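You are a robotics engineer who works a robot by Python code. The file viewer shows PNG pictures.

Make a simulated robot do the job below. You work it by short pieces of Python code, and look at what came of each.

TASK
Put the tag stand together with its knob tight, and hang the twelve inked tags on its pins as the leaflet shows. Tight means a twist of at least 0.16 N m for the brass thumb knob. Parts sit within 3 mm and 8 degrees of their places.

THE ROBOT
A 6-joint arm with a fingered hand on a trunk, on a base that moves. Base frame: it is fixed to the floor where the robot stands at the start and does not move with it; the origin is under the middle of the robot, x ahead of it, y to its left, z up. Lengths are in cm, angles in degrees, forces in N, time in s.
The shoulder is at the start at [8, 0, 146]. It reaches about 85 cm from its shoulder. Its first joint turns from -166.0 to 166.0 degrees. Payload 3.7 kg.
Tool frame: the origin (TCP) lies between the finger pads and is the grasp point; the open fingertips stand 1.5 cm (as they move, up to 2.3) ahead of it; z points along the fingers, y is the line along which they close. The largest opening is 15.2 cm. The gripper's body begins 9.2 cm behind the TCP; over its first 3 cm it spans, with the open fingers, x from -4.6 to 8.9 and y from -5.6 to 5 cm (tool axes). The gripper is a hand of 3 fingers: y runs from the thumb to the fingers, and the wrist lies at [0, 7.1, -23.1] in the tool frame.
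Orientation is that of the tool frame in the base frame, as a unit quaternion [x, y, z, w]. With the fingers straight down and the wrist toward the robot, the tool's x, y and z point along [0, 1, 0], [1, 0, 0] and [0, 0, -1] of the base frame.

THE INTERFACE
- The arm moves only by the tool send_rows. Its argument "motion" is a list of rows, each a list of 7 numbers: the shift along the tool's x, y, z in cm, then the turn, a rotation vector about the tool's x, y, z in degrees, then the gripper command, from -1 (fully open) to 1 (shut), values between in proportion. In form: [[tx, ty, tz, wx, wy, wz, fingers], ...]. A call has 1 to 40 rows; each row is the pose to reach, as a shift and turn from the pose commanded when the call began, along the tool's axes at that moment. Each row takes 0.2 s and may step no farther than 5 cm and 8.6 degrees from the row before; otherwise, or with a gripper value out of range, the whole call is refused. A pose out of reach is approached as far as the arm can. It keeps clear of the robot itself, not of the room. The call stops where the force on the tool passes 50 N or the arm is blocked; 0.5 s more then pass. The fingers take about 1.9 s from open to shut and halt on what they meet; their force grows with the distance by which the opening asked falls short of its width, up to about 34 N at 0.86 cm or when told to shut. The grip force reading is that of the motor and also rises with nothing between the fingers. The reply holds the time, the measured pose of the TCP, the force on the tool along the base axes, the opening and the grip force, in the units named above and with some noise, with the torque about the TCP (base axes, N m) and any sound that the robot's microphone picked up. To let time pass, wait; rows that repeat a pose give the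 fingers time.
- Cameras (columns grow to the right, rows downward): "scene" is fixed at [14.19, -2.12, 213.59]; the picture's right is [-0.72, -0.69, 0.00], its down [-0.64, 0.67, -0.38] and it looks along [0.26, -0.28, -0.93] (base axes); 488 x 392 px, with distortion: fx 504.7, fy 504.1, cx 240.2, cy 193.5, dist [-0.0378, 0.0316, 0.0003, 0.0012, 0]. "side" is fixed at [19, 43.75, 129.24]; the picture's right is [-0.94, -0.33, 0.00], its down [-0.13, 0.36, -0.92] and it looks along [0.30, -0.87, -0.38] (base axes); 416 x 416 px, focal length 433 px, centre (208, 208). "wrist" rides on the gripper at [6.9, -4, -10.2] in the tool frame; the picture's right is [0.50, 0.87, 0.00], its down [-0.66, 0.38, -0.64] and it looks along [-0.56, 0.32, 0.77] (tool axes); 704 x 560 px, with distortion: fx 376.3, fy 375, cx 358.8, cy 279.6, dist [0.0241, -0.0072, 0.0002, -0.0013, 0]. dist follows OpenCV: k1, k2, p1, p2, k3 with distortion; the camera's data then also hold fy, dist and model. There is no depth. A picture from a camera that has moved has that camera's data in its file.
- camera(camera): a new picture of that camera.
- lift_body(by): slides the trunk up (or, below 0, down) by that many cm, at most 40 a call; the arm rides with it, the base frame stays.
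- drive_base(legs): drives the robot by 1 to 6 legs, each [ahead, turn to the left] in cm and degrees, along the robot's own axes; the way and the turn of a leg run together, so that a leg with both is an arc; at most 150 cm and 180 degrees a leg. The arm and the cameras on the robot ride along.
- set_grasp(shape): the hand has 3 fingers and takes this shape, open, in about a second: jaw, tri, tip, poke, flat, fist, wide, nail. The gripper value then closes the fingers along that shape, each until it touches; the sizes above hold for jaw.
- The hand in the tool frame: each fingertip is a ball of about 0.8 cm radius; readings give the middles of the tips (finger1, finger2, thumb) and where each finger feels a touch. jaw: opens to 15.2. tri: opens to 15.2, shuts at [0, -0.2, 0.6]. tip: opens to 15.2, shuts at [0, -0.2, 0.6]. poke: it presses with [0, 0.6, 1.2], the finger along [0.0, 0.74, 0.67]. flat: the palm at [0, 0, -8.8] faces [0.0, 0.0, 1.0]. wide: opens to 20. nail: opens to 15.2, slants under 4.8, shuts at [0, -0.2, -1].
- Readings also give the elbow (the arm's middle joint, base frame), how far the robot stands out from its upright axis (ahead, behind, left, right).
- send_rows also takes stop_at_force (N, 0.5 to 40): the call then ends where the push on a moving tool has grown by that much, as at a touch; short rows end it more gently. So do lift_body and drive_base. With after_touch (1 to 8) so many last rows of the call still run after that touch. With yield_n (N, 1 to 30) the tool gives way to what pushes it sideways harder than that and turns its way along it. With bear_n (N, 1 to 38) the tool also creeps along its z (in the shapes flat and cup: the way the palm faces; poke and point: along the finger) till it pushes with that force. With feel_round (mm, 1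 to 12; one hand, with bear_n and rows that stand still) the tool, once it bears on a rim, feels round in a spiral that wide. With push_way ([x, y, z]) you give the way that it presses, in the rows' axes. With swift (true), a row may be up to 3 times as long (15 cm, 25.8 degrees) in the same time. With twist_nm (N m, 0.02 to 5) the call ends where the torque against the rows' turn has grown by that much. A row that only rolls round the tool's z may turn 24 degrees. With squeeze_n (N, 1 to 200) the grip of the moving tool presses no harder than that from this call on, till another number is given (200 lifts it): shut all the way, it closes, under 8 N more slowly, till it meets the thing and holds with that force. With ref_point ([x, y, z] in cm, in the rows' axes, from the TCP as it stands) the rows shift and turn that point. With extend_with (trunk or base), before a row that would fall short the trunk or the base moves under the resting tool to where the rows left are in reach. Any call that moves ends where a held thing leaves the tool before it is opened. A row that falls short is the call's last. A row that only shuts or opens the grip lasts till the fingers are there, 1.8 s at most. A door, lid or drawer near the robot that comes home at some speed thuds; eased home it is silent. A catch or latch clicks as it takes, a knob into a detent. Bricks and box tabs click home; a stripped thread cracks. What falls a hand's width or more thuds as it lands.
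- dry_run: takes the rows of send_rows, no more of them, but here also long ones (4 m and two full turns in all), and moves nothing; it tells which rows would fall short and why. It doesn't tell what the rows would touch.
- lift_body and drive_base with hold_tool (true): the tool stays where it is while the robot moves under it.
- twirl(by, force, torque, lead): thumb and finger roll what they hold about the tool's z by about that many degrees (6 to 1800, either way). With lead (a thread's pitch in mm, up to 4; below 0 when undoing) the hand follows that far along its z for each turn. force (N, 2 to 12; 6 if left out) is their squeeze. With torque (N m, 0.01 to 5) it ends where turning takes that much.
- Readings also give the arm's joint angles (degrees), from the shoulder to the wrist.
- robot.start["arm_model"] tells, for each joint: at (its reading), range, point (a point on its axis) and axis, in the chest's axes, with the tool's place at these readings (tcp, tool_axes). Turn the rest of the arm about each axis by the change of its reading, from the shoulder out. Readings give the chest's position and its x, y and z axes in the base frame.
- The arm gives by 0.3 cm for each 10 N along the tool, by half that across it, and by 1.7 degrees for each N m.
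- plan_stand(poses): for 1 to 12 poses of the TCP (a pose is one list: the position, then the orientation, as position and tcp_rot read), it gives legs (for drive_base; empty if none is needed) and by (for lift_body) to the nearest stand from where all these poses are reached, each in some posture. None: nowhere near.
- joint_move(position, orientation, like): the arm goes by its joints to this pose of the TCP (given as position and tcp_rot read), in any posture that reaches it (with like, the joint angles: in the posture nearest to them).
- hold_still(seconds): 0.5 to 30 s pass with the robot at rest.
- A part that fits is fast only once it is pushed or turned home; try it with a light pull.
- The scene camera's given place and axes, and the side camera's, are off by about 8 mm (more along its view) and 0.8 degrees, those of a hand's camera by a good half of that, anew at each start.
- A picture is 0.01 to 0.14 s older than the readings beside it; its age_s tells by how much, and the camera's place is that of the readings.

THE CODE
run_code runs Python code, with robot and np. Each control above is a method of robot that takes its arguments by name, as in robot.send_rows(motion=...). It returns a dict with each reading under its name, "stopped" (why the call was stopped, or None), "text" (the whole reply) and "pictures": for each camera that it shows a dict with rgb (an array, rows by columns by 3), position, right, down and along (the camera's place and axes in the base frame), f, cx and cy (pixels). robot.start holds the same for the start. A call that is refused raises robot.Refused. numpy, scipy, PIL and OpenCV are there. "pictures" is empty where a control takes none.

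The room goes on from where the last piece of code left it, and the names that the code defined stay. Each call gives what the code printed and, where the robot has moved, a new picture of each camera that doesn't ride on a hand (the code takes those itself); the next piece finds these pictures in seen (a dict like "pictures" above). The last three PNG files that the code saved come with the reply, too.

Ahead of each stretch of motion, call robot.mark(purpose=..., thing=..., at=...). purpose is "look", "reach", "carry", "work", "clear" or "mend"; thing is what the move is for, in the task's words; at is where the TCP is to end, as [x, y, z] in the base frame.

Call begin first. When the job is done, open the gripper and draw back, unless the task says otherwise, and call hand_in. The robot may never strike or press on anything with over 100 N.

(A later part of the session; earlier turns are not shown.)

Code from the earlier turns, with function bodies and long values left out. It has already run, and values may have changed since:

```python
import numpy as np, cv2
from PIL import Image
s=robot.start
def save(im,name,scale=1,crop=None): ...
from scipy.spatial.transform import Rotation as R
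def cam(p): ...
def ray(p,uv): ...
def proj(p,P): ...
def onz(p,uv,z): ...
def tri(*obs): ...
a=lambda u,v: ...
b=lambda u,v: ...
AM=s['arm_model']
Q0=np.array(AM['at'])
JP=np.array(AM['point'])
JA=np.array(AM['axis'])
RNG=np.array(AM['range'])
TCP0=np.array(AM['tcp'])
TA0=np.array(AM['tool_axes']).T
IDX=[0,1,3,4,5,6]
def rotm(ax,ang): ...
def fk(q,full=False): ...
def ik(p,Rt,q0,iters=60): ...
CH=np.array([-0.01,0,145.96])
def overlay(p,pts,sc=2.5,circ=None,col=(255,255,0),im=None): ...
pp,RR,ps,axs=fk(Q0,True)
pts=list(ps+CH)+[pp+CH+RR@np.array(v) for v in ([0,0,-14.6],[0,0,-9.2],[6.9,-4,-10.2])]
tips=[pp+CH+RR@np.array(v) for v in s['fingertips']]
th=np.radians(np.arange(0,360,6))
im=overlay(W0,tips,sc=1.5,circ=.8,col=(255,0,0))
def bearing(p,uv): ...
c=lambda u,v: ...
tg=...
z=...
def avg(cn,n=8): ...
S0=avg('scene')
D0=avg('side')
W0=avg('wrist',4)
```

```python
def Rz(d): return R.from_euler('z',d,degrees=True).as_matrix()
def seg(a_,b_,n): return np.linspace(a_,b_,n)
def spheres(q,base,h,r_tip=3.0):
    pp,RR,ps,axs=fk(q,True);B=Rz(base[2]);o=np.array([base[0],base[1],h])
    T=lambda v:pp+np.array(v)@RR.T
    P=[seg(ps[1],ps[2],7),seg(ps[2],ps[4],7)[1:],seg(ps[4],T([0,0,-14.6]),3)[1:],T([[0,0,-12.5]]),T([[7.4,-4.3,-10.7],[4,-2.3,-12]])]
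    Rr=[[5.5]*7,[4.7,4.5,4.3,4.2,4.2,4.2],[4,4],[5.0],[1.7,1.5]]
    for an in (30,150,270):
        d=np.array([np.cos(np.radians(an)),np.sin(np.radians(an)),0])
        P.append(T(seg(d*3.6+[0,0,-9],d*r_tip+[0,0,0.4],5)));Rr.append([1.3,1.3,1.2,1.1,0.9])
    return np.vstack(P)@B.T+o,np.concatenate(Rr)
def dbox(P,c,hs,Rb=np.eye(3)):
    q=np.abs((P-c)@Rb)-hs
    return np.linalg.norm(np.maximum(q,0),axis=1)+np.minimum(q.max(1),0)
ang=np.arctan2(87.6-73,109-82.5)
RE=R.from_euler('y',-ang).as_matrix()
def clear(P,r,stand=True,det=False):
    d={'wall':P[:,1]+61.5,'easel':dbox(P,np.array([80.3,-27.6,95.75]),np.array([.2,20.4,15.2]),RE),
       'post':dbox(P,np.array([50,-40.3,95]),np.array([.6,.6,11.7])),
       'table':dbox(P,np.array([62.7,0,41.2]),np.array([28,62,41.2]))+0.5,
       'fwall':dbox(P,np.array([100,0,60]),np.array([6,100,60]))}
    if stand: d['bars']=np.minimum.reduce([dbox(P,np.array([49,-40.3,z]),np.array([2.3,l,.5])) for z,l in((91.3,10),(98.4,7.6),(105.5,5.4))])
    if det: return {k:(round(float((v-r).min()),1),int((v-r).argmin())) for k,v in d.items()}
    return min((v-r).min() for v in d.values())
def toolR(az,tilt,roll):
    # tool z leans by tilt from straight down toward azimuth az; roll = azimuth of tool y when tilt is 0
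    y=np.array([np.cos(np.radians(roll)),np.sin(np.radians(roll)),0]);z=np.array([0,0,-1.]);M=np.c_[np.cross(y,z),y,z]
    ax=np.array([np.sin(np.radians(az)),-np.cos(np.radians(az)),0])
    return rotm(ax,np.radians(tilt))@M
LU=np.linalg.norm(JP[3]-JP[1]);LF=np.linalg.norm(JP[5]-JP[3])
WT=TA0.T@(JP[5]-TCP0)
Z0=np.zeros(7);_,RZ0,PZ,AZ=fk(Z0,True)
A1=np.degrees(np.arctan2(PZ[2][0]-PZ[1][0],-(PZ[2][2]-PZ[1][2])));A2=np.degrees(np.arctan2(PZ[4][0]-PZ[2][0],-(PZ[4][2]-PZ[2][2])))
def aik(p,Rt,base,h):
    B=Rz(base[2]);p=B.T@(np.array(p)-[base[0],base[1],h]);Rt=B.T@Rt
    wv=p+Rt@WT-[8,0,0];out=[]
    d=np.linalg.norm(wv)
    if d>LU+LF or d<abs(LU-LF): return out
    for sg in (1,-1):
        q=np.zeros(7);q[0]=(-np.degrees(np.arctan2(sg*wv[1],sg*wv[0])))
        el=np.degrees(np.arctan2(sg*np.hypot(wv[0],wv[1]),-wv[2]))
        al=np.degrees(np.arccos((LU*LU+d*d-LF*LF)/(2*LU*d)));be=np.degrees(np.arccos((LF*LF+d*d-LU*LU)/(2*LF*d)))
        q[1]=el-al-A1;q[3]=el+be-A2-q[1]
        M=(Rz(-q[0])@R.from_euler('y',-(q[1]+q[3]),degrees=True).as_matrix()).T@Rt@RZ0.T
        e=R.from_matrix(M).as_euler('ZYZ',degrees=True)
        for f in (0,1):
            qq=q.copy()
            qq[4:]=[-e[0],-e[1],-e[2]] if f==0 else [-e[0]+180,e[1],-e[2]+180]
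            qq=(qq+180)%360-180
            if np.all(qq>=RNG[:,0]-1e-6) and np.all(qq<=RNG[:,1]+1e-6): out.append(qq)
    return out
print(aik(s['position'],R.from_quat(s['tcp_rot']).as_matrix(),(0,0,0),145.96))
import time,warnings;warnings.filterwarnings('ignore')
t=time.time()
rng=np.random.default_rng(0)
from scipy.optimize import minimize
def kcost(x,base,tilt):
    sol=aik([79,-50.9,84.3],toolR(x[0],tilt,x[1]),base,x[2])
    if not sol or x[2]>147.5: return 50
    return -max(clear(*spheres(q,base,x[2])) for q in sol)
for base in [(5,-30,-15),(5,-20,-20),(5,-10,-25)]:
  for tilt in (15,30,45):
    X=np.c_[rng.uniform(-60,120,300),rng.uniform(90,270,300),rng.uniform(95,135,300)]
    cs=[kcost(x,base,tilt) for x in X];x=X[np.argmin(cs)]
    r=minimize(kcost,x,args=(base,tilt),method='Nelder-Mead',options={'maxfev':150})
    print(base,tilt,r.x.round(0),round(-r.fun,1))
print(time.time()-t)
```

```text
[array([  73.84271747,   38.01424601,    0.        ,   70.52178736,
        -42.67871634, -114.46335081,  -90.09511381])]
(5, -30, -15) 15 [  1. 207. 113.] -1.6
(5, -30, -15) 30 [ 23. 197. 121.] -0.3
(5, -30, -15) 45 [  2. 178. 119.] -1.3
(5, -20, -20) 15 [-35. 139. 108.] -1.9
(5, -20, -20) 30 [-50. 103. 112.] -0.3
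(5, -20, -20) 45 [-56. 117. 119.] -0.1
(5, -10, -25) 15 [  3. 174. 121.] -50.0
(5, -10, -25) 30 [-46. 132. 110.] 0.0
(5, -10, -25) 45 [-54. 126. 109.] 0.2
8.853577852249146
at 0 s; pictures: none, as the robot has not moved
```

```python
t=time.time()
def kcost2(x,tilt):
    base=(4.5,x[3],x[4])
    if x[3]<-31: return 50
    sol=aik([79,-50.9,84.5],toolR(x[0],tilt,x[1]),base,x[2])
    sol=[q for q in sol if q[3]>8]
    if not sol or x[2]>147.5: return 50
    return -max(clear(*spheres(q,base,x[2])) for q in sol)
for tilt in (15,25,35,45,55):
    N=1200
    X=np.c_[rng.uniform(-70,70,N),rng.uniform(0,360,N),rng.uniform(95,140,N),rng.uniform(-31,-5,N),rng.uniform(-35,-10,N)]
    cs=np.array([kcost2(x,tilt) for x in X])
    for i in np.argsort(cs)[:2]:
        r=minimize(kcost2,X[i],args=(tilt,),method='Nelder-Mead',options={'maxfev':300})
        x=r.x;base=(4.5,x[3],x[4]);sol=aik([79,-50.9,84.5],toolR(x[0],tilt,x[1]),base,x[2])
        if sol: print(tilt,r.x.round(0),round(-r.fun,1),sol[0].round(0),clear(*spheres(sol[0],base,x[2]),det=True))
print(time.time()-t)
for tl in (0,15,30):
    r=robot.plan_stand(poses=[[79,-50.9,84.5]+list(R.from_matrix(toolR(0,tl,180)).as_quat())]);print(r['text'])
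```

```text
15 [  8. 174. 123. -28. -19.] -0.3 [  2.  67.   0.  13.  29. -30. 148.] {'wall': (0.7, 16), 'easel': (-0.3, 15), 'post': (0.9, 8), 'table': (0.8, 22), 'fwall': (11.1, 32), 'bars': (-0.3, 8)}
15 [ -6. 163. 126. -31. -34.] -0.8 [ -21.   61.    0.   20.   -4.  -27. -172.] {'wall': (0.8, 16), 'easel': (-0.8, 15), 'post': (0.3, 8), 'table': (0.8, 22), 'fwall': (11.2, 32), 'bars': (-0.5, 8)}
25 [-48. 131. 116. -23. -24.] -1.6 [ -12.   61.    0.   38.  -46.  -49. -128.] {'wall': (4.5, 16), 'easel': (-1.0, 15), 'post': (0.2, 8), 'table': (0.7, 22), 'fwall': (12.2, 32), 'bars': (-1.6, 7)}
25 [ 12. 210. 118. -31. -50.] 0.4 [-30.  60.   0.  36.  52. -54. 111.] {'wall': (0.9, 12), 'easel': (1.7, 15), 'post': (5.3, 8), 'table': (0.4, 27), 'fwall': (10.8, 16), 'bars': (0.4, 7)}
35 [ -1. 219. 124. -31. -37.] -0.2 [-16.  48.   0.  42.  63. -49.  85.] {'wall': (2.2, 12), 'easel': (3.1, 31), 'post': (4.6, 8), 'table': (-0.2, 27), 'fwall': (11.9, 32), 'bars': (-0.2, 9)}
35 [  8. 226. 120. -29.  -9.] -0.4 [ 20.  57.   0.  32.  68. -63.  77.] {'wall': (-0.3, 12), 'easel': (3.3, 31), 'post': (4.3, 8), 'table': (-0.2, 27), 'fwall': (12.2, 32), 'bars': (-0.4, 7)}
45 [ -1. 282. 119. -31. -32.] -0.1 [ -9.  57.   0.  36.  48. -82.  36.] {'wall': (-0.1, 12), 'easel': (1.6, 16), 'post': (5.1, 7), 'table': (-0.1, 27), 'fwall': (11.8, 22), 'bars': (-0.1, 7)}
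45 [-73. 185.  97.  -9. -11.] -0.6 [ 14.  86.   0.  14.  -5. -36. 135.] {'wall': (7.3, 22), 'easel': (-0.6, 15), 'post': (5.9, 9), 'table': (-0.6, 27), 'fwall': (11.1, 32), 'bars': (-0.6, 8)}
55 [-59. 121. 100.  -7. -14.] 0.2 [   8.   68.    0.   34.  -83.  -37. -102.] {'wall': (8.0, 32), 'easel': (2.5, 15), 'post': (9.8, 9), 'table': (0.2, 27), 'fwall': (12.1, 27), 'bars': (1.2, 8)}
55 [-54. 126. 117. -16. -13.] 0.2 [   2.   54.    0.   26. -108.  -42.  -70.] {'wall': (8.0, 32), 'easel': (3.2, 15), 'post': (6.7, 9), 'table': (0.2, 27), 'fwall': (12.3, 27), 'bars': (0.3, 8)}
13.13949704170227
legs: None
by: None
legs: [[0.0, -76.0], [30.92, 0.0], [0.0, 76.0]]
by: -40.0
legs: [[0.0, -76.0], [30.92, 0.0], [0.0, 76.0]]
by: -40.0
at 0 s; pictures: scene, side
```

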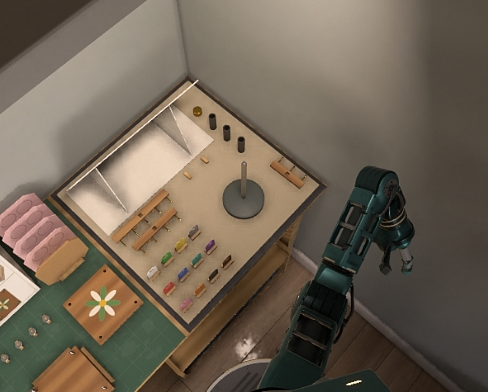

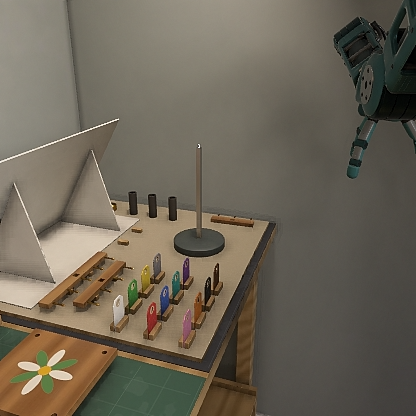

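```python
CAMP=np.array([6.9,-4,-10.2])
Rt0=R.from_quat(s['tcp_rot']).as_matrix()
CAMR=np.array([W0['right'],W0['down'],W0['along']])@Rt0   # rows: cam axes in tool frame
print(CAMR.round(3), Rt0.T@(W0['position']-np.array(s['position'])))
def vcam(p,Rt):
    M=CAMR@Rt.T
    return dict(position=np.array(p)+Rt@CAMP,right=M[0],down=M[1],along=M[2],f=376.3,fy=375,cx=358.8,cy=279.6,dist=W0['dist'])
BASE=(5,-30,-25)
LEAF=np.array([[73,-7.3,109],[73,-47.9,109],[87.6,-47.9,82.5],[87.6,-7.3,82.5]])
for p,az,tilt,roll in [((84,-27.5,114),0,20,240),((86,-27.5,113),0,25,240),((86,-27.5,112),0,30,240),((84,-27.5,116),0,15,240),((87,-27.5,114),0,30,240)]:
    Rt=toolR(az,tilt,roll);sol=aik(p,Rt,BASE,146);vc=vcam(p,Rt)
    print(p,tilt,[q.round(0) for q in sol],vc['position'].round(1),proj(vc,LEAF).round(0).tolist(),[clear(*spheres(q,BASE,146,8.4),stand=False,det=True) for q in sol[:1]])
```

```text
[[ 0.501  0.866  0.001]
 [-0.662  0.383 -0.644]
 [-0.558  0.322  0.765]] [  7.01440995  -3.95991831 -10.15      ]
(84, -27.5, 114) 20 [] [ 88.  -27.5 126.3] [[-4.0, 425.0], [722.0, 425.0], [546.0, 146.0], [173.0, 145.0]] []
(86, -27.5, 113) 25 [] [ 88.9 -27.5 125.6] [[-27.0, 489.0], [745.0, 489.0], [543.0, 190.0], [176.0, 190.0]] []
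(86, -27.5, 112) 30 [] [ 87.8 -27.5 124.8] [[-70.0, 529.0], [788.0, 528.0], [544.0, 215.0], [175.0, 214.0]] []
(84, -27.5, 116) 15 [] [ 89.1 -27.5 127.9] [[36.0, 383.0], [683.0, 384.0], [544.0, 118.0], [175.0, 117.0]] []
(87, -27.5, 114) 30 [] [ 88.8 -27.5 126.8] [[-25.0, 514.0], [742.0, 514.0], [535.0, 223.0], [184.0, 223.0]] []
at 0 s; pictures: none, as the robot has not moved
```

```python
from scipy.spatial.transform import Slerp, RotationSpline
from scipy.interpolate import CubicSpline, PchipInterpolator
class St: pass
ST=St()
def upd(r):
    ST.r=r;ST.p=np.array(r['position'],float);ST.R=R.from_quat(r['tcp_rot']).as_matrix();ST.q=np.array(r['joint angles'],float)
    c=r['chest position'];ax=r['chest axes'];ST.base=(c[0],c[1],np.degrees(np.arctan2(ax[0][1],ax[0][0])));ST.h=c[2]
    return r
upd(s);ST.g=-1.0;ST.cp=ST.p.copy();ST.cR=ST.R.copy()
def brief(r):
    ks=['stopped','time_s','position','contact_force','moment','opening','grasp_force','fingertips','joint angles','chest position']
    print({k:r.get(k) for k in ks})
    for l in r['text'].split('\n'):
        if l.split(':')[0] not in ks+['tcp_rot','shape','elbow','trunk travel left (down, up)','robot x, y, heading','stands out','chest axes']: print('   ',l)
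def path(wps,v=3.5,w=7.0,p0=None,R0=None,g0=None,ease=True,nmin=2):
    """wps: list of (p,R or None,g or None). Returns smooth list of (p,R,g), one per row."""
    P=[ST.cp if p0 is None else np.array(p0,float)];Rs=[ST.cR if R0 is None else R0];G=[ST.g if g0 is None else g0]
    for wp in wps:
        wp=list(wp)+[None]*(3-len(wp))
        P.append(np.array(wp[0],float));Rs.append(Rs[-1] if wp[1] is None else wp[1]);G.append(G[-1] if wp[2] is None else wp[2])
    P=np.array(P);T=[0]
    for i in range(1,len(P)):
        T.append(T[-1]+max(np.linalg.norm(P[i]-P[i-1])/v,np.degrees(R.from_matrix(Rs[i]@Rs[i-1].T).magnitude())/w,abs(G[i]-G[i-1])/0.2,0.3))
    T=np.array(T);fp=PchipInterpolator(T,P) if len(P)>2 else (lambda t:P[0]+np.outer(t/T[-1],P[1]-P[0]))
    sl=Slerp(T,R.from_matrix(np.array(Rs)))
    n=max(nmin,int(np.ceil(T[-1]+(2 if ease else 0))))
    while True:
        wts=np.ones(n)
        if ease and n>=5: wts[[0,-1]]=0.35;wts[[1,-2]]=0.75
        t=np.minimum(np.cumsum(wts)/wts.sum()*T[-1],T[-1])
        pp=fp(t);rr=sl(t).as_matrix();gg=np.interp(t,T,G)
        dp=np.linalg.norm(np.diff(np.vstack([P[0],pp]),axis=0),axis=1).max()
        allr=np.concatenate([[Rs[0]],rr]);dr=np.degrees(R.from_matrix(allr[1:]@allr[:-1].transpose(0,2,1)).magnitude()).max()
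        if dp<4.9 and dr<8.4: break
        n+=1
    return list(zip(pp,rr,gg))
def torows(pl):
    return [list(ST.cR.T@(p-ST.cp))+list(np.degrees(R.from_matrix(ST.cR.T@Rt).as_rotvec()))+[float(np.clip(g,-1,1))] for p,Rt,g in pl]
def check(pl,stand=False,base=None,h=None,q=None,verbose=True):
    base=ST.base if base is None else base;h=ST.h if h is None else h;q=ST.q if q is None else q
    worst={};qs=[]
    for i,(p,Rt,g) in enumerate(pl):
        sol=aik(p,Rt,base,h)
        if not sol: print('row',i,'no IK',p.round(1));continue
        qn=min(sol,key=lambda x:np.abs(x-q).max())
        if np.abs(qn-q).max()>25: print('row',i,'jump',q.round(0),qn.round(0))
        q=qn;qs.append(q)
        for k,v in clear(*spheres(q,base,h,0.8+7.6*(1-g)/2),stand=stand,det=True).items():
            if k not in worst or v[0]<worst[k][0]: worst[k]=(v[0],v[1],i)
    qs=np.array(qs)
    if verbose and len(qs): print(len(pl),'rows; qmin',qs.min(0).round(0),'qmax',qs.max(0).round(0),'end',q.round(0),'\n',worst)
    return q
LOG=[]
def run(pl,show=True,**kw):
    rows=[[float(x) for x in r] for r in torows(pl)]
    r=upd(robot.send_rows(motion=rows,**kw));ST.g=pl[-1][2]
    if r['stopped'] or any(k in kw for k in('bear_n','yield_n')): ST.cp=ST.p.copy();ST.cR=ST.R.copy()
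    else: ST.cp=pl[-1][0].copy();ST.cR=pl[-1][1].copy()
    if show: brief(r);print('  err',(ST.p-pl[-1][0]).round(2),np.degrees(R.from_matrix(ST.R@pl[-1][1].T).as_rotvec()).round(2))
    return r
def wcam(n=3):
    ps=[robot.camera(camera='wrist')['pictures']['wrist'] for _ in range(n)]
    p=dict(ps[0]);p['rgb']=np.mean([x['rgb'] for x in ps],0).round().astype(np.uint8)
    for k in('position','right','down','along'): p[k]=np.mean([x[k] for x in ps],0)
    p['tp']=ST.p.copy();p['tR']=ST.R.copy();p['tips']=np.array(ST.r['fingertips']);LOG.append(p)
    return p
ps_=[robot.camera(camera='wrist') for _ in range(5)]
print(ps_[0]['text'],ps_[0]['taken'])
for x in ps_: print(x['pictures']['wrist']['position'],x['pictures']['wrist']['along'])
pl=path([((32,-41,114),toolR(-35,25,-50)),((54,-29,119),toolR(0,20,-120))])
check(pl)
print(robot.dry_run(motion=[[float(x) for x in r] for r in torows(pl)])['text'])
```

```text
taken 
[ 10.81 -40.71 113.31] [ 0.3213 -0.558  -0.7651]
[ 10.81 -40.71 113.31] [ 0.3213 -0.558  -0.7651]
[ 10.81 -40.71 113.31] [ 0.3213 -0.558  -0.7651]
[ 10.81 -40.71 113.31] [ 0.3213 -0.558  -0.7651]
[ 10.81 -40.71 113.31] [ 0.3213 -0.558  -0.7651]
row 0 no IK [ 15.5 -47.5 103.7]
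row 1 no IK [ 17.1 -46.9 105. ]
row 2 no IK [ 19.2 -46.2 106.6]
row 3 no IK [ 21.3 -45.4 108.1]
row 4 no IK [ 23.4 -44.6 109.6]
row 5 no IK [ 25.5 -43.8 110.9]
row 6 no IK [ 27.6 -42.9 112.1]
row 7 no IK [ 29.6 -42.  113.1]
row 8 no IK [ 31.7 -41.1 113.9]
row 9 no IK [ 33.7 -40.2 114.6]
row 10 no IK [ 35.8 -39.2 115.3]
row 11 no IK [ 37.8 -38.2 115.9]
row 12 no IK [ 39.8 -37.2 116.5]
row 13 no IK [ 41.9 -36.1 117.1]
row 14 no IK [ 43.9 -35.  117.6]
row 15 no IK [ 45.9 -33.9 118.1]
row 16 no IK [ 47.9 -32.8 118.5]
row 17 no IK [ 49.9 -31.6 118.7]
row 18 no IK [ 51.8 -30.4 118.9]
row 19 no IK [ 53.3 -29.4 119. ]
row 20 jump [  74.   38.    0.   70.  -43. -114.  -90.] [  45.   47.    0.   84.   60. -113.  102.]
21 rows; qmin [  45.   47.    0.   84.   60. -113.  102.] qmax [  45.   47.    0.   84.   60. -113.  102.] end [  45.   47.    0.   84.   60. -113.  102.] 
 {'wall': (22.2, 12, 20), 'easel': (17.5, 32, 20), 'post': (13.5, 27, 20), 'table': (33.0, 27, 20), 'fwall': (35.0, 32, 20)}
would fall short: row 1, 2, 3, 4, 5, 6, 7, 8, 9, 10, 11, 12, 13, 14, 15, 16, 17, 18, 19, 20, 21 (row 1: joint 5 at its end (1 is at the shoulder); short by 0.7 cm and 2.0 degrees; another posture of the arm reaches the last pose; with extend_with the robot looks for a place from which the rows are in reach)
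fingertips at the last pose, as now bent (base frame): [[58.2, -36.2, 119.9], [46.3, -28.9, 115.6], [58.1, -21.7, 119.9]]
at 0 s; pictures: scene, side
```

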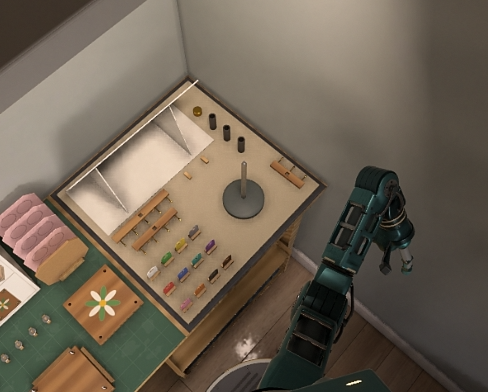

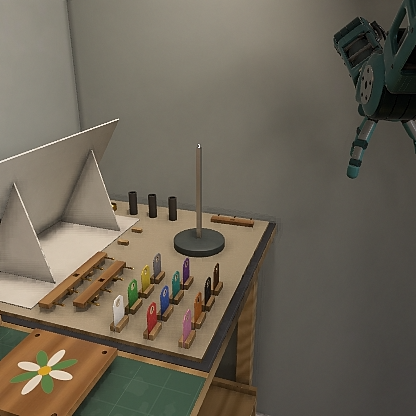

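```python
def wfk(q,base=None,h=None):
    base=ST.base if base is None else base;h=ST.h if h is None else h
    p,Rt=fk(q);B=Rz(base[2]);return B@p+[base[0],base[1],h],B@Rt
def nearq(p,Rt,q=None,base=None,h=None):
    sol=aik(p,Rt,ST.base if base is None else base,ST.h if h is None else h);q=ST.q if q is None else q
    return min(sol,key=lambda x:np.abs(x-q).sum()) if sol else None
def jpath(qs,g1=None,v=4.0,w=7.5):
    qs=np.array([nearq(ST.cp,ST.cR) if nearq(ST.cp,ST.cR) is not None else ST.q]+list(qs))
    T=np.r_[0,np.cumsum(np.linalg.norm(np.diff(qs,axis=0),axis=1))];f=PchipInterpolator(T,qs)
    wp=[wfk(f(t)) for t in np.linspace(0,T[-1],30)[1:]]
    g1=ST.g if g1 is None else g1
    return path([(p,Rt,g) for (p,Rt),g in zip(wp,np.linspace(ST.g,g1,30)[1:])],v=v,w=w)
def basepath(legs,b0):
    x,y,th=b0;out=[]
    for L,dt in legs:
        for i in range(10):
            m=np.radians(th+dt/20);x+=L/10*np.cos(m);y+=L/10*np.sin(m);th+=dt/10;out.append((x,y,th))
    return out
legs=[[0,-90],[22,0],[9.5,65]]
bp=basepath(legs,(0,0,0));print(np.round(bp[-1],1))
P1=np.array([64,-27,117]);R1=toolR(0,33,-120)
for b_ in bp[::3]+[bp[-1]]: print(np.round(b_),[q.round(0) for q in aik(P1,R1,b_,146)])
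q1=nearq(P1,R1,np.array([40,47,0,60,60,-90,100]))
pl=jpath([q1]);check(pl)
print(np.array([p for p,_,_ in pl])[::3].round(0))
```

```text
[  4.8 -29.6 -25. ]
[ 0.  0. -9.] [array([ 29.,  46.,   0.,  73.,  60., -93.,  89.])]
[  0.   0. -36.] [array([ -2.,  44.,   0.,  76.,  58., -91.,  92.])]
[  0.   0. -63.] [array([-33.,  46.,   0.,  72.,  56., -87.,  92.])]
[  0.   0. -90.] [array([-63.,  52.,   0.,  60.,  55., -81.,  89.])]
[  0.  -7. -90.] [array([-69.,  47.,   0.,  72.,  51., -80.,  97.])]
[  0. -13. -90.] [array([-76.,  43.,   0.,  79.,  46., -78., 104.])]
[  0. -20. -90.] [array([-84.,  41.,   0.,  83.,  40., -75., 110.])]
[  0. -24. -77.] [array([-75.,  38.,   0.,  90.,  37., -76., 116.])]
[  1. -27. -58.] [array([-58.,  33.,   0., 100.,  34., -79., 120.])]
[  3. -29. -38.] [array([-39.,  27.,   0., 111.,  34., -83., 123.])]
[  5. -30. -25.] [array([-25.,  24.,   0., 117.,  34., -86., 124.])]
24 rows; qmin [  39.   38.    0.   70.  -41. -114.  -87.] qmax [ 73.  47.   0.  71.  60. -93.  87.] end [ 39.  47.   0.  70.  60. -93.  87.] 
 {'wall': (0.0, 27, 6), 'easel': (8.7, 32, 20), 'post': (0.7, 32, 13), 'table': (18.8, 32, 7), 'fwall': (25.4, 32, 23)}
[[ 16. -48. 103.]
 [ 25. -51. 104.]
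 [ 35. -53. 106.]
 [ 43. -52. 109.]
 [ 50. -50. 111.]
 [ 55. -45. 113.]
 [ 60. -38. 114.]
 [ 63. -30. 116.]]
at 0 s; pictures: none, as the robot has not moved
```

```python
for via in ([50,42,0,74,-18,-108,-48],[46,44,0,76,-15,-106,-40],[44,44,0,78,-10,-104,-30]):
    pl=jpath([via,q1]);check(pl)
    print(np.array([p for p,_,_ in pl])[::3].round(0).tolist())
```

```text
29 rows; qmin [  39.   38.    0.   70.  -42. -114.  -89.] qmax [ 73.  47.   0.  74.  60. -93.  87.] end [ 39.  47.   0.  70.  60. -93.  87.] 
 {'wall': (4.4, 27, 2), 'easel': (7.8, 32, 22), 'post': (0.9, 32, 12), 'table': (21.3, 22, 3), 'fwall': (24.5, 22, 22)}
[[16.0, -48.0, 103.0], [27.0, -49.0, 105.0], [38.0, -48.0, 107.0], [49.0, -46.0, 110.0], [55.0, -44.0, 113.0], [60.0, -42.0, 116.0], [62.0, -40.0, 117.0], [64.0, -36.0, 117.0], [64.0, -32.0, 117.0], [64.0, -28.0, 117.0]]
31 rows; qmin [  39.   38.    0.   70.  -42. -114.  -89.] qmax [ 73.  47.   0.  76.  60. -93.  87.] end [ 39.  47.   0.  70.  60. -93.  87.] 
 {'wall': (3.9, 27, 3), 'easel': (8.1, 32, 23), 'post': (2.0, 22, 8), 'table': (21.9, 22, 3), 'fwall': (24.6, 22, 24)}
[[16.0, -48.0, 103.0], [26.0, -50.0, 105.0], [38.0, -49.0, 108.0], [48.0, -47.0, 112.0], [55.0, -45.0, 115.0], [59.0, -43.0, 118.0], [62.0, -41.0, 119.0], [64.0, -39.0, 119.0], [64.0, -35.0, 118.0], [64.0, -30.0, 117.0], [64.0, -27.0, 117.0]]
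31 rows; qmin [  39.   38.    0.   70.  -42. -114.  -89.] qmax [ 73.  47.   0.  78.  60. -93.  87.] end [ 39.  47.   0.  70.  60. -93.  87.] 
 {'wall': (3.5, 27, 3), 'easel': (8.4, 32, 23), 'post': (2.5, 22, 8), 'table': (22.0, 22, 3), 'fwall': (24.7, 22, 24)}
[[16.0, -48.0, 103.0], [26.0, -50.0, 106.0], [38.0, -50.0, 109.0], [48.0, -47.0, 112.0], [56.0, -45.0, 116.0], [60.0, -43.0, 119.0], [62.0, -41.0, 120.0], [64.0, -39.0, 120.0], [64.0, -35.0, 119.0], [64.0, -31.0, 118.0], [64.0, -27.0, 117.0]]
at 0 s; pictures: none, as the robot has not moved
```

```python
for wps in ([((23,-46,106),toolR(-40,22,0)),((40,-38,113),toolR(-30,50,-40)),((55,-30,117),toolR(-10,45,-90)),(P1,R1)],
            [((24,-45,106),toolR(-30,25,0)),((42,-36,115),toolR(-25,55,-35)),((56,-29,118),toolR(-10,48,-85)),(P1,R1)]):
    pl=path(wps,v=4,w=7.5);check(pl)
print(robot.dry_run(motion=[[float(x) for x in r] for r in torows(pl)])['text'])
```

```text
row 0 no IK [ 15.7 -47.6 103.5]
row 1 no IK [ 17.8 -47.2 104.2]
row 2 no IK [ 20.4 -46.7 105.1]
row 3 no IK [ 23. -46. 106.]
row 4 no IK [ 25.6 -45.1 107. ]
row 5 no IK [ 28.1 -44.1 108.1]
row 6 no IK [ 30.7 -42.9 109.2]
row 7 no IK [ 33.1 -41.7 110.3]
row 8 no IK [ 35.5 -40.4 111.3]
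row 9 no IK [ 37.8 -39.2 112.2]
row 10 no IK [ 40. -38. 113.]
row 11 no IK [ 42.  -37.  113.7]
row 12 no IK [ 43.9 -35.9 114.3]
row 13 no IK [ 45.8 -34.8 115. ]
row 14 no IK [ 47.6 -33.8 115.6]
row 15 no IK [ 49.3 -32.8 116.1]
row 16 no IK [ 51.1 -31.8 116.6]
row 17 no IK [ 52.8 -31.  116.9]
row 18 no IK [ 54.6 -30.2 117. ]
row 19 jump [  74.   38.    0.   70.  -43. -114.  -90.] [  46.   38.    0.   89.   59. -111.   64.]
25 rows; qmin [  39.   38.    0.   70.   59. -111.   64.] qmax [ 46.  47.   0.  89.  60. -93.  87.] end [ 39.  47.   0.  70.  60. -93.  87.] 
 {'wall': (23.4, 12, 19), 'easel': (10.3, 32, 24), 'post': (7.4, 27, 19), 'table': (29.0, 27, 21), 'fwall': (25.4, 32, 24)}
row 0 no IK [ 15.7 -47.5 103.4]
row 1 no IK [ 17.7 -47.  103.9]
row 2 no IK [ 20.4 -46.2 104.7]
row 3 no IK [ 23.1 -45.3 105.7]
row 4 no IK [ 25.9 -44.3 106.8]
row 5 no IK [ 28.9 -42.9 108.3]
row 6 no IK [ 31.9 -41.4 109.9]
row 7 no IK [ 34.9 -39.8 111.6]
row 8 no IK [ 37.7 -38.3 113.2]
row 9 no IK [ 40.3 -36.9 114.4]
row 10 no IK [ 42.6 -35.7 115.2]
row 11 no IK [ 44.7 -34.6 115.8]
row 12 no IK [ 46.7 -33.5 116.3]
row 13 no IK [ 48.5 -32.5 116.8]
row 14 no IK [ 50.3 -31.6 117.3]
row 15 no IK [ 51.9 -30.7 117.6]
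row 16 no IK [ 53.6 -29.9 117.8]
row 17 no IK [ 55.1 -29.3 118. ]
row 18 jump [  74.   38.    0.   70.  -43. -114.  -90.] [  46.   37.    0.   92.   58. -113.   58.]
25 rows; qmin [  39.   37.    0.   70.   58. -113.   58.] qmax [ 46.  47.   0.  92.  60. -93.  87.] end [ 39.  47.   0.  70.  60. -93.  87.] 
 {'wall': (24.2, 12, 24), 'easel': (10.3, 32, 24), 'post': (8.1, 27, 18), 'table': (29.3, 27, 24), 'fwall': (25.4, 32, 24)}
would fall short: row 2, 3, 4, 5, 6, 7, 8, 9, 10, 11, 12, 13, 14, 15, 16, 17, 18, 19, 20, 21, 22, 23, 24, 25 (row 2: joint 5 at its end (1 is at the shoulder); short by 1.8 cm and 4.0 degrees; another posture of the arm reaches the last pose; with extend_with the robot looks for a place from which the rows are in reach)
fingertips at the last pose, as now bent (base frame): [[67.9, -34.2, 118.8], [57.3, -26.9, 111.9], [67.8, -19.7, 118.8]]
at 0 s; pictures: scene, side
```

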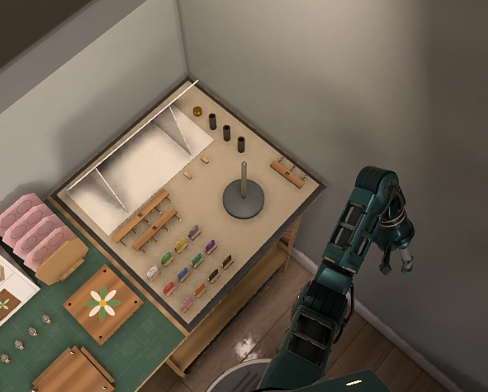

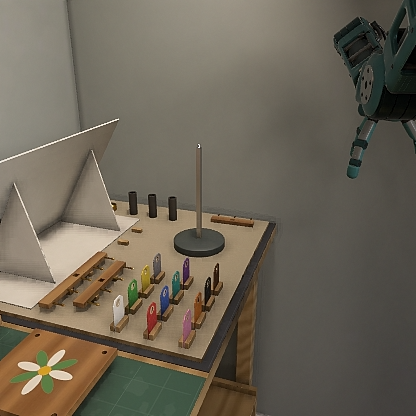

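```python
def jeval(qs,n=18,stand=False,rt=8.4,base=None,h=None):
    base=ST.base if base is None else base;h=ST.h if h is None else h
    qs=np.array(qs);T=np.r_[0,np.cumsum(np.linalg.norm(np.diff(qs,axis=0),axis=1)+1e-6)];f=PchipInterpolator(T,qs)
    qq=f(np.linspace(0,T[-1],n));c=min(clear(*spheres(q,base,h,rt),stand=stand) for q in qq[1:])
    F=[wfk(q,base,h) for q in qq];L=sum(np.linalg.norm(F[i+1][0]-F[i][0]) for i in range(n-1));A=sum(np.degrees(R.from_matrix(F[i+1][1]@F[i][1].T).magnitude()) for i in range(n-1))
    return c,L,A
def f(x):
    via=np.insert(x,2,0)
    if via[5]<-110: return 1e3
    c,L,A=jeval([ST.q,via,q1]);return L+0.3*A+15*max(0,5-c)
r=minimize(f,[40,42,76,-20,-106,-45],method='Nelder-Mead',options={'maxfev':250})
via=np.insert(r.x,2,0);print(via.round(0),jeval([ST.q,via,q1]))
pl=jpath([via,q1]);check(pl);print(np.array([p for p,_,_ in pl])[::3].round(0).tolist())
print(robot.dry_run(motion=[[float(x) for x in r] for r in torows(pl)])['text'])
```

```text
[  45.   44.    0.   81.  -16. -110.  -42.] (np.float64(4.115487890526035), np.float64(66.62447417730259), np.float64(189.56498524448077))
31 rows; qmin [  39.   38.    0.   70.  -42. -114.  -89.] qmax [ 73.  47.   0.  81.  60. -93.  87.] end [ 39.  47.   0.  70.  60. -93.  87.] 
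 {'wall': (4.1, 27, 3), 'easel': (9.1, 32, 24), 'post': (3.7, 22, 8), 'table': (22.6, 22, 3), 'fwall': (24.8, 22, 25)}
[[16.0, -48.0, 103.0], [26.0, -50.0, 106.0], [38.0, -49.0, 110.0], [48.0, -46.0, 114.0], [55.0, -44.0, 117.0], [59.0, -42.0, 120.0], [62.0, -40.0, 121.0], [63.0, -38.0, 120.0], [64.0, -34.0, 119.0], [64.0, -30.0, 118.0], [64.0, -27.0, 117.0]]
every row is in reach
fingertips at the last pose, as now bent (base frame): [[67.9, -34.2, 118.9], [57.3, -26.9, 112.0], [67.8, -19.7, 118.8]]
at 0 s; pictures: scene, side
```

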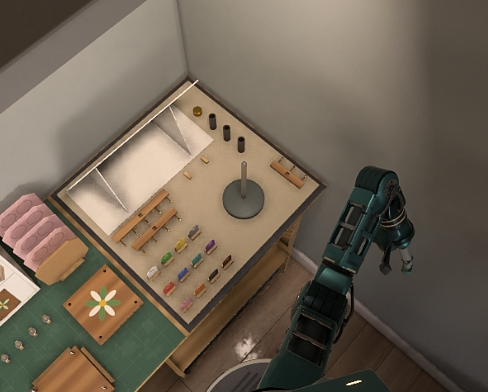

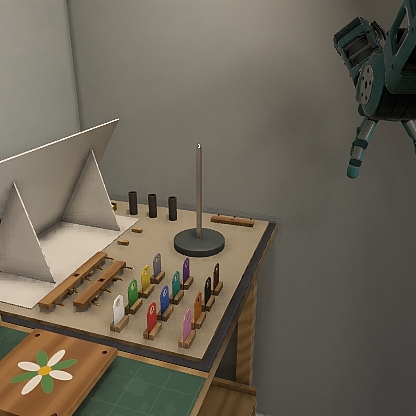

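```python
KEY=np.array([[79,-51,84],[61,-51,88],[50,-40,106],[46,-54,84],[46,-16,88],[63,-17,84]])
for i in range(8,len(pl),3):
    print(i,proj(vcam(pl[i][0],pl[i][1]),KEY).round(0).tolist())
robot.mark(purpose='look',thing='leaflet',at=[64,-27,117])
k=18
r=run(pl[:k]);A1_=wcam();save(A1_['rgb'],'w1.png',1.5)
r=run(pl[k:]);A2_=wcam();save(A2_['rgb'],'w2.png',1.5)
```

```text
8 [[516.0, 67.0], [422.0, 27.0], [565.0, 22.0], [231.0, -77.0], [1319017.0, -3047489.0], [-933.0, 2068.0]]
11 [[372.0, -87.0], [202.0, -109.0], [123.0, -178.0], [-127.0, -181.0], [456.0, 1034.0], [8787114496.0, -60113569929.0]]
14 [[203.0, -141.0], [5.0, -61.0], [-300.0, 8.0], [-293.0, 27.0], [914.0, 867.0], [-19641.0, -49377.0]]
17 [[123.0, -33.0], [3.0, 122.0], [-214.0, 324.0], [-145.0, 270.0], [-8193.0, -2427.0], [-379996068.0, -323937858.0]]
20 [[178.0, 94.0], [130.0, 246.0], [33.0, 442.0], [75.0, 375.0], [32909.0, -331.0], [478.0, 330.0]]
23 [[285.0, 156.0], [271.0, 292.0], [227.0, 464.0], [252.0, 401.0], [-306.0, 451.0], [-185.0, 181.0]]
26 [[407.0, 161.0], [409.0, 295.0], [384.0, 461.0], [403.0, 397.0], [65.0, 433.0], [103.0, 253.0]]
29 [[545.0, 121.0], [553.0, 274.0], [530.0, 458.0], [550.0, 386.0], [246.0, 402.0], [260.0, 253.0]]
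{'stopped': None, 'time_s': 4.1, 'position': [61.09, -40.89, 120.58], 'contact_force': [0.2, -0.3, 0.2], 'moment': [0.0, 0.02, 0.03], 'opening': 15.2, 'grasp_force': 0.0, 'fingertips': [[7.33, 4.19, 0.56], [-7.25, 4.19, 0.56], [-0.09, -8.39, 0.67]], 'joint angles': [41.0, 46.0, 0.0, 80.2, 13.4, -104.2, 9.8], 'chest position': [0.01, -0.01, 145.96]}
    joints allow a turn about the tool's z of: [150.0, -180.0]
  err [ 0.02  0.2  -0.07] [ 0.25  0.15 -0.09]
{'stopped': None, 'time_s': 7.1, 'position': [64.12, -26.88, 117.03], 'contact_force': [-0.4, -0.5, -0.2], 'moment': [0.01, -0.03, -0.01], 'opening': 15.2, 'grasp_force': 0.1, 'fingertips': [[7.33, 4.19, 0.56], [-7.25, 4.19, 0.56], [-0.09, -8.39, 0.67]], 'joint angles': [39.2, 47.5, 0.0, 69.8, 60.3, -93.2, 87.1], 'chest position': [0.0, -0.01, 145.96]}
    joints allow a turn about the tool's z of: [80.0, -40.0]
  err [0.12 0.11 0.02] [ 0.26 -0.04  0.21]
at 7 s; pictures: scene, side, w1.png, w2.png
```

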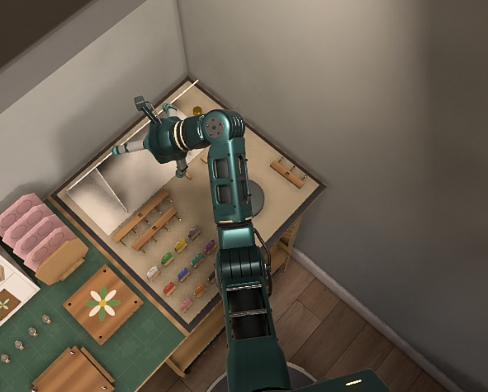

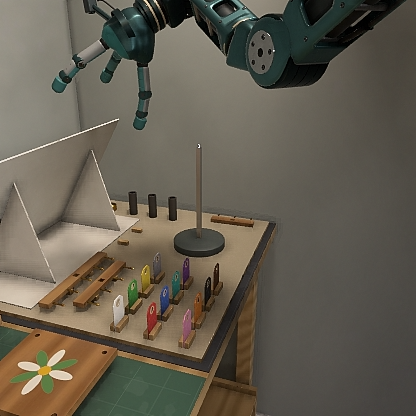

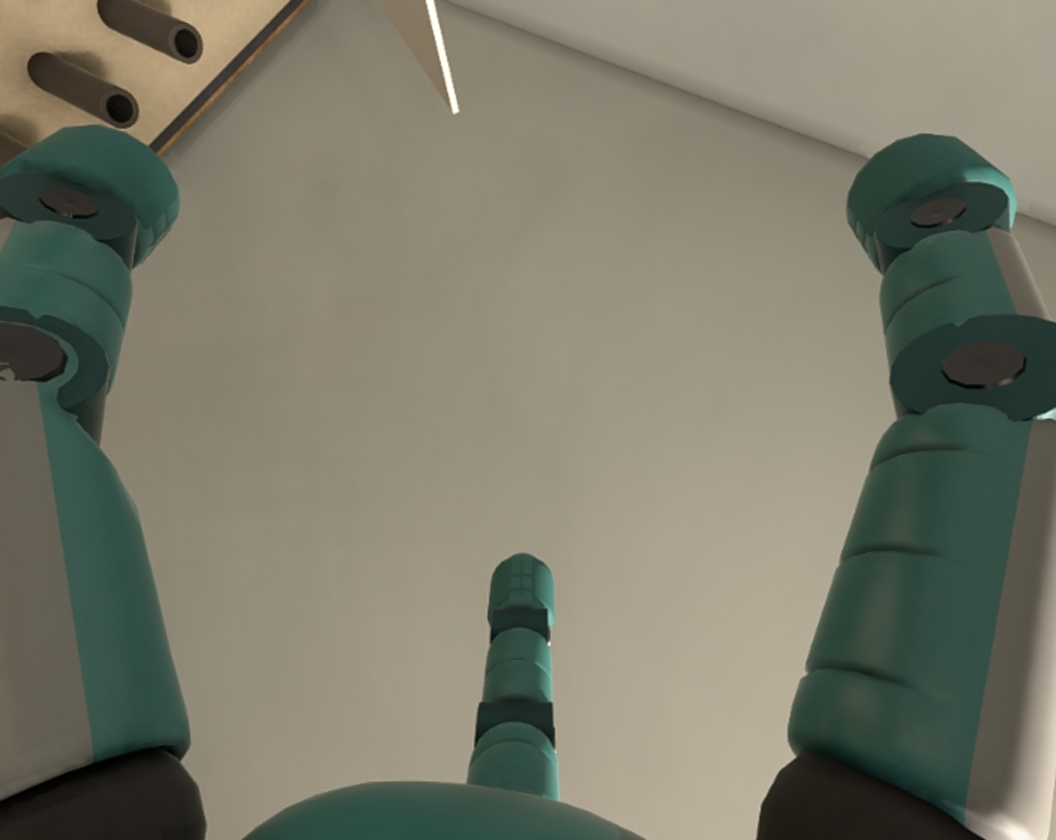

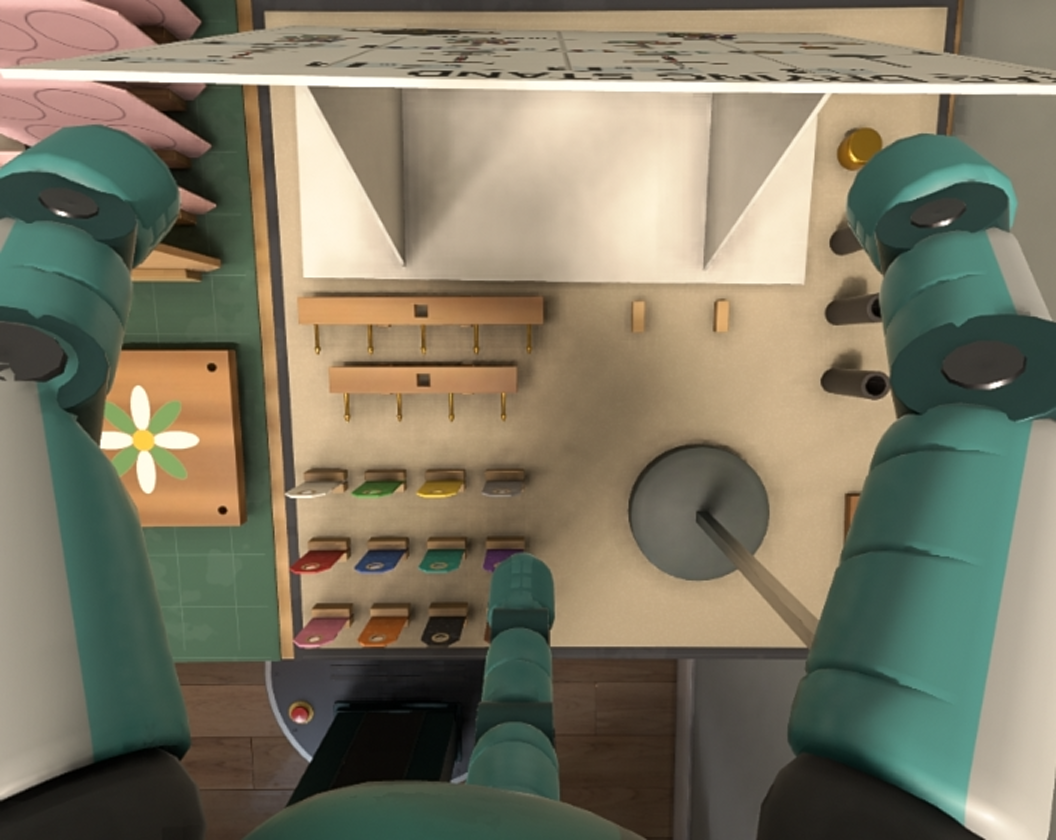

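```python
e=lambda u,v:((u+.5)/1.5-.5,(v+.5)/1.5-.5)
for k,(p,q,t) in {'basetop':((814,548),(797,549),(703,515)),'sl3':((805,314),(690,390),(875,385)),'hole5':((402,620),(306,700),(421,311)),'hole4':((458,671),(406,720),(423,380)),'corner':((696,319),(557,479),(805,283)),'corner2':((277,703),(124,833),(303,277)),'knob':((630,200),(452,412),(864,145))}.items():
    print(k,tri((S0,a(*p)),(D0,b(*q)),(A2_,e(*t))))
for uv in [(300,658),(560,658),(780,659)]: print(onz(A2_,e(*uv),82).round(1))
for uv in [(677,680),(675,780)]: print('skirt',onz(A2_,e(*uv),0).round(1))
for z in (20,30): print('base rim',[onz(A2_,e(*uv),z).round(1) for uv in [(267,680),(275,725),(310,765),(460,779)]])
print(ST.r['stands out'])
save(A2_['rgb'],'w2.png',4,(150,400,480,560))
save(seen['side']['rgb'],'b.png',4,(30,0,330,160))
```

```text
basetop (array([ 50.67624668, -40.84305613,  83.73475322]), [0.96, 0.59, 0.74])
sl3 (array([ 62.05113952, -51.76268959,  88.33585571]), [0.9, 0.48, 0.7])
hole5 (array([ 67.61702282, -17.38924308,  83.87097666]), [1.1, 0.49, 0.7])
hole4 (array([ 62.07707788, -17.48906414,  83.78568989]), [1.04, 0.47, 0.69])
corner (array([ 70.08330151, -48.50206624,  82.3653819 ]), [1.13, 0.51, 0.67])
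corner2 (array([70.35064975, -7.45544713, 82.07443149]), [1.36, 0.63, 0.8])
knob (array([ 79.62537817, -51.21346017,  84.92014936]), [1.12, 0.27, 0.91])
[37.6 -5.5 82. ]
[ 37.6 -28.8  82. ]
[ 37.7 -48.6  82. ]
skirt [-15.1 -60.7   0. ]
skirt [-41.6 -61.    0. ]
base rim [array([-2.8, 29.1, 20. ]), array([-12.7,  27.9,  20. ]), array([-21.8,  21. ,  20. ]), array([-25.1, -10.4,  20. ])]
base rim [array([ 3.4, 24. , 30. ]), array([-5.6, 22.9, 30. ]), array([-13.9,  16.6,  30. ]), array([-16.9, -11.9,  30. ])]
[69.4, 26.8, 30.4, 39.4]
at 7 s; pictures: w2.png, b.png
```

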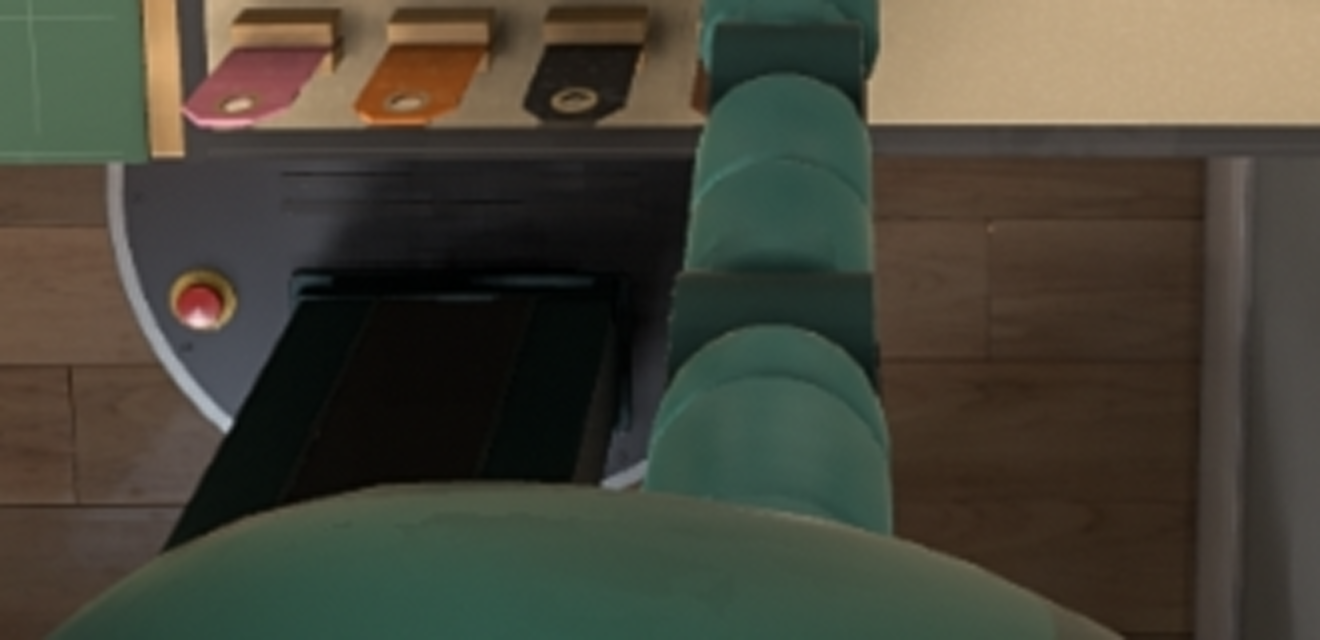

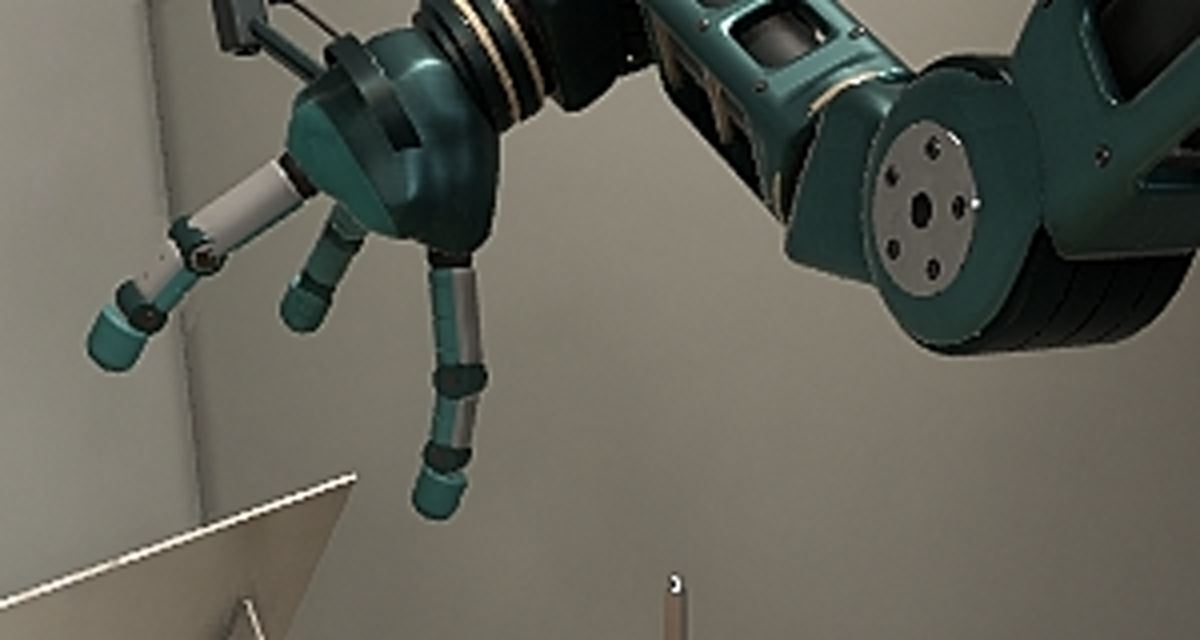

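```python
robot.mark(purpose='look',thing='leaflet',at=[64,-27,117])
r=upd(robot.drive_base(legs=[[0,-90],[21.0,0],[11.5,65]],hold_tool=True));brief(r);print(ST.base,r['robot x, y, heading'],r['stands out'])
A3_=wcam();save(A3_['rgb'],'w2.png',1.5)
```

```text
{'stopped': None, 'time_s': 34.3, 'position': [64.28, -27.22, 117.11], 'contact_force': [0.3, 0.2, 0.0], 'moment': [-0.02, 0.04, 0.01], 'opening': 15.2, 'grasp_force': 0.0, 'fingertips': [[7.33, 4.19, 0.56], [-7.25, 4.19, 0.56], [-0.09, -8.39, 0.67]], 'joint angles': [-26.6, 23.6, 0.0, 117.9, 33.3, -86.2, 125.1], 'chest position': [5.64, -30.29, 145.95]}
(5.64, -30.29, np.float64(-25.773242036147185)) [5.79, -30.24, -25.8] [59.5, 26.8, 37.8, 30.4]
at 34 s; pictures: scene, side, w2.png
```

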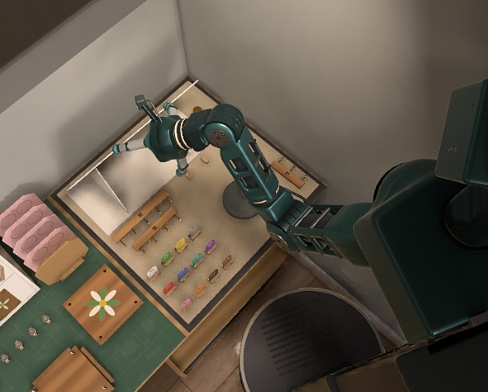

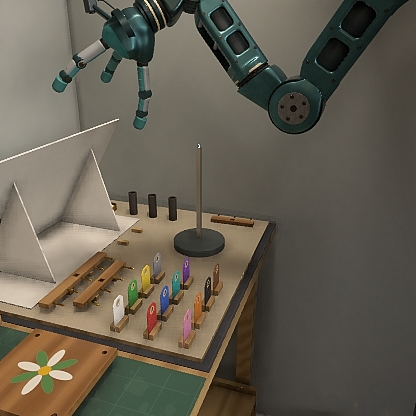

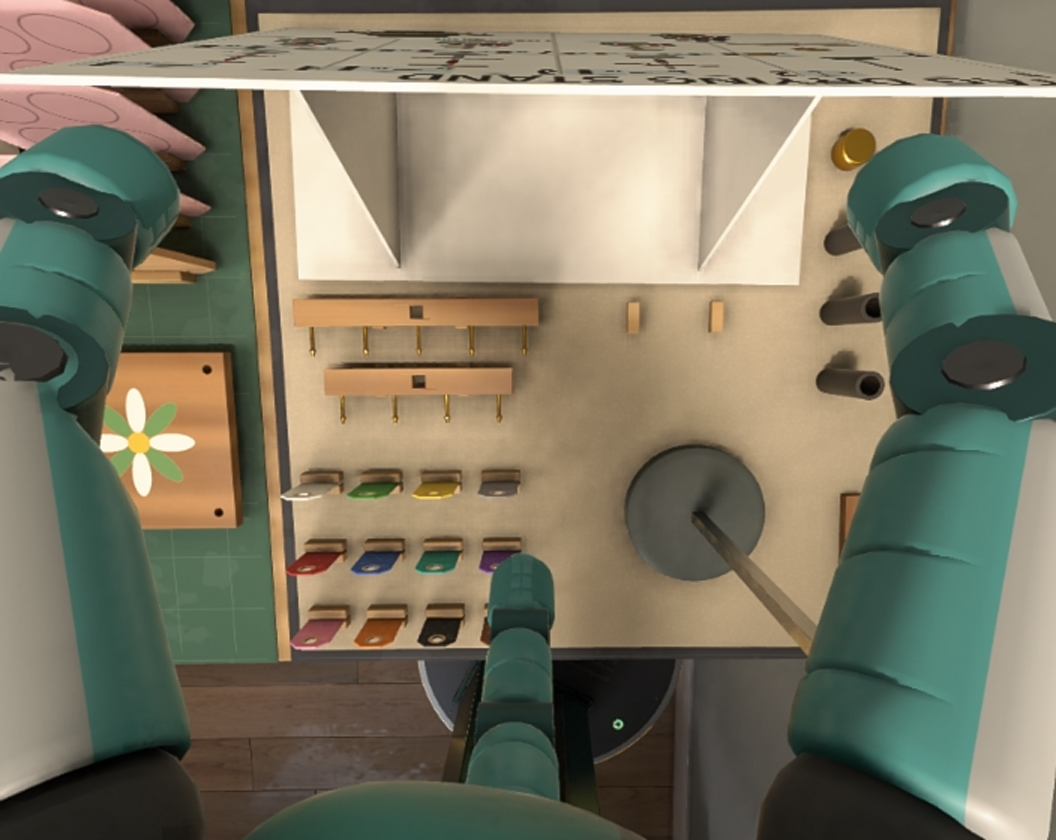

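```python
ST.cp=ST.p.copy();ST.cR=ST.R.copy()
P2=np.array([82.5,-28,115.5]);R2=toolR(0,19,-120)
pl=path([((73,-27.5,118.5),toolR(0,29,-120)),(P2,R2)],v=2.5)
check(pl);vc=vcam(P2,R2);print(vc['position'],proj(vc,LEAF+[.6,-.5,-.5]).round())
print(robot.dry_run(motion=[[float(x) for x in r] for r in torows(pl)])['text'])
```

```text
10 rows; qmin [-26.  25.   0.  36.  33. -87. 108.] qmax [-25.  65.   0. 116.  38. -65. 125.] end [-25.  65.   0.  36.  38. -65. 108.] 
 {'wall': (22.1, 6, 7), 'easel': (2.7, 27, 8), 'post': (14.8, 27, 0), 'table': (29.5, 6, 0), 'fwall': (6.5, 32, 9)}
[ 86.72025941 -27.98589838 127.7408828 ] [[ 17. 369.]
 [701. 369.]
 [542. 120.]
 [177. 119.]]
every row is in reach
fingertips at the last pose, as now bent (base frame): [[86.7, -35.3, 116.3], [74.7, -28.0, 112.1], [86.7, -20.8, 116.2]]
at 34 s; pictures: scene, side
```

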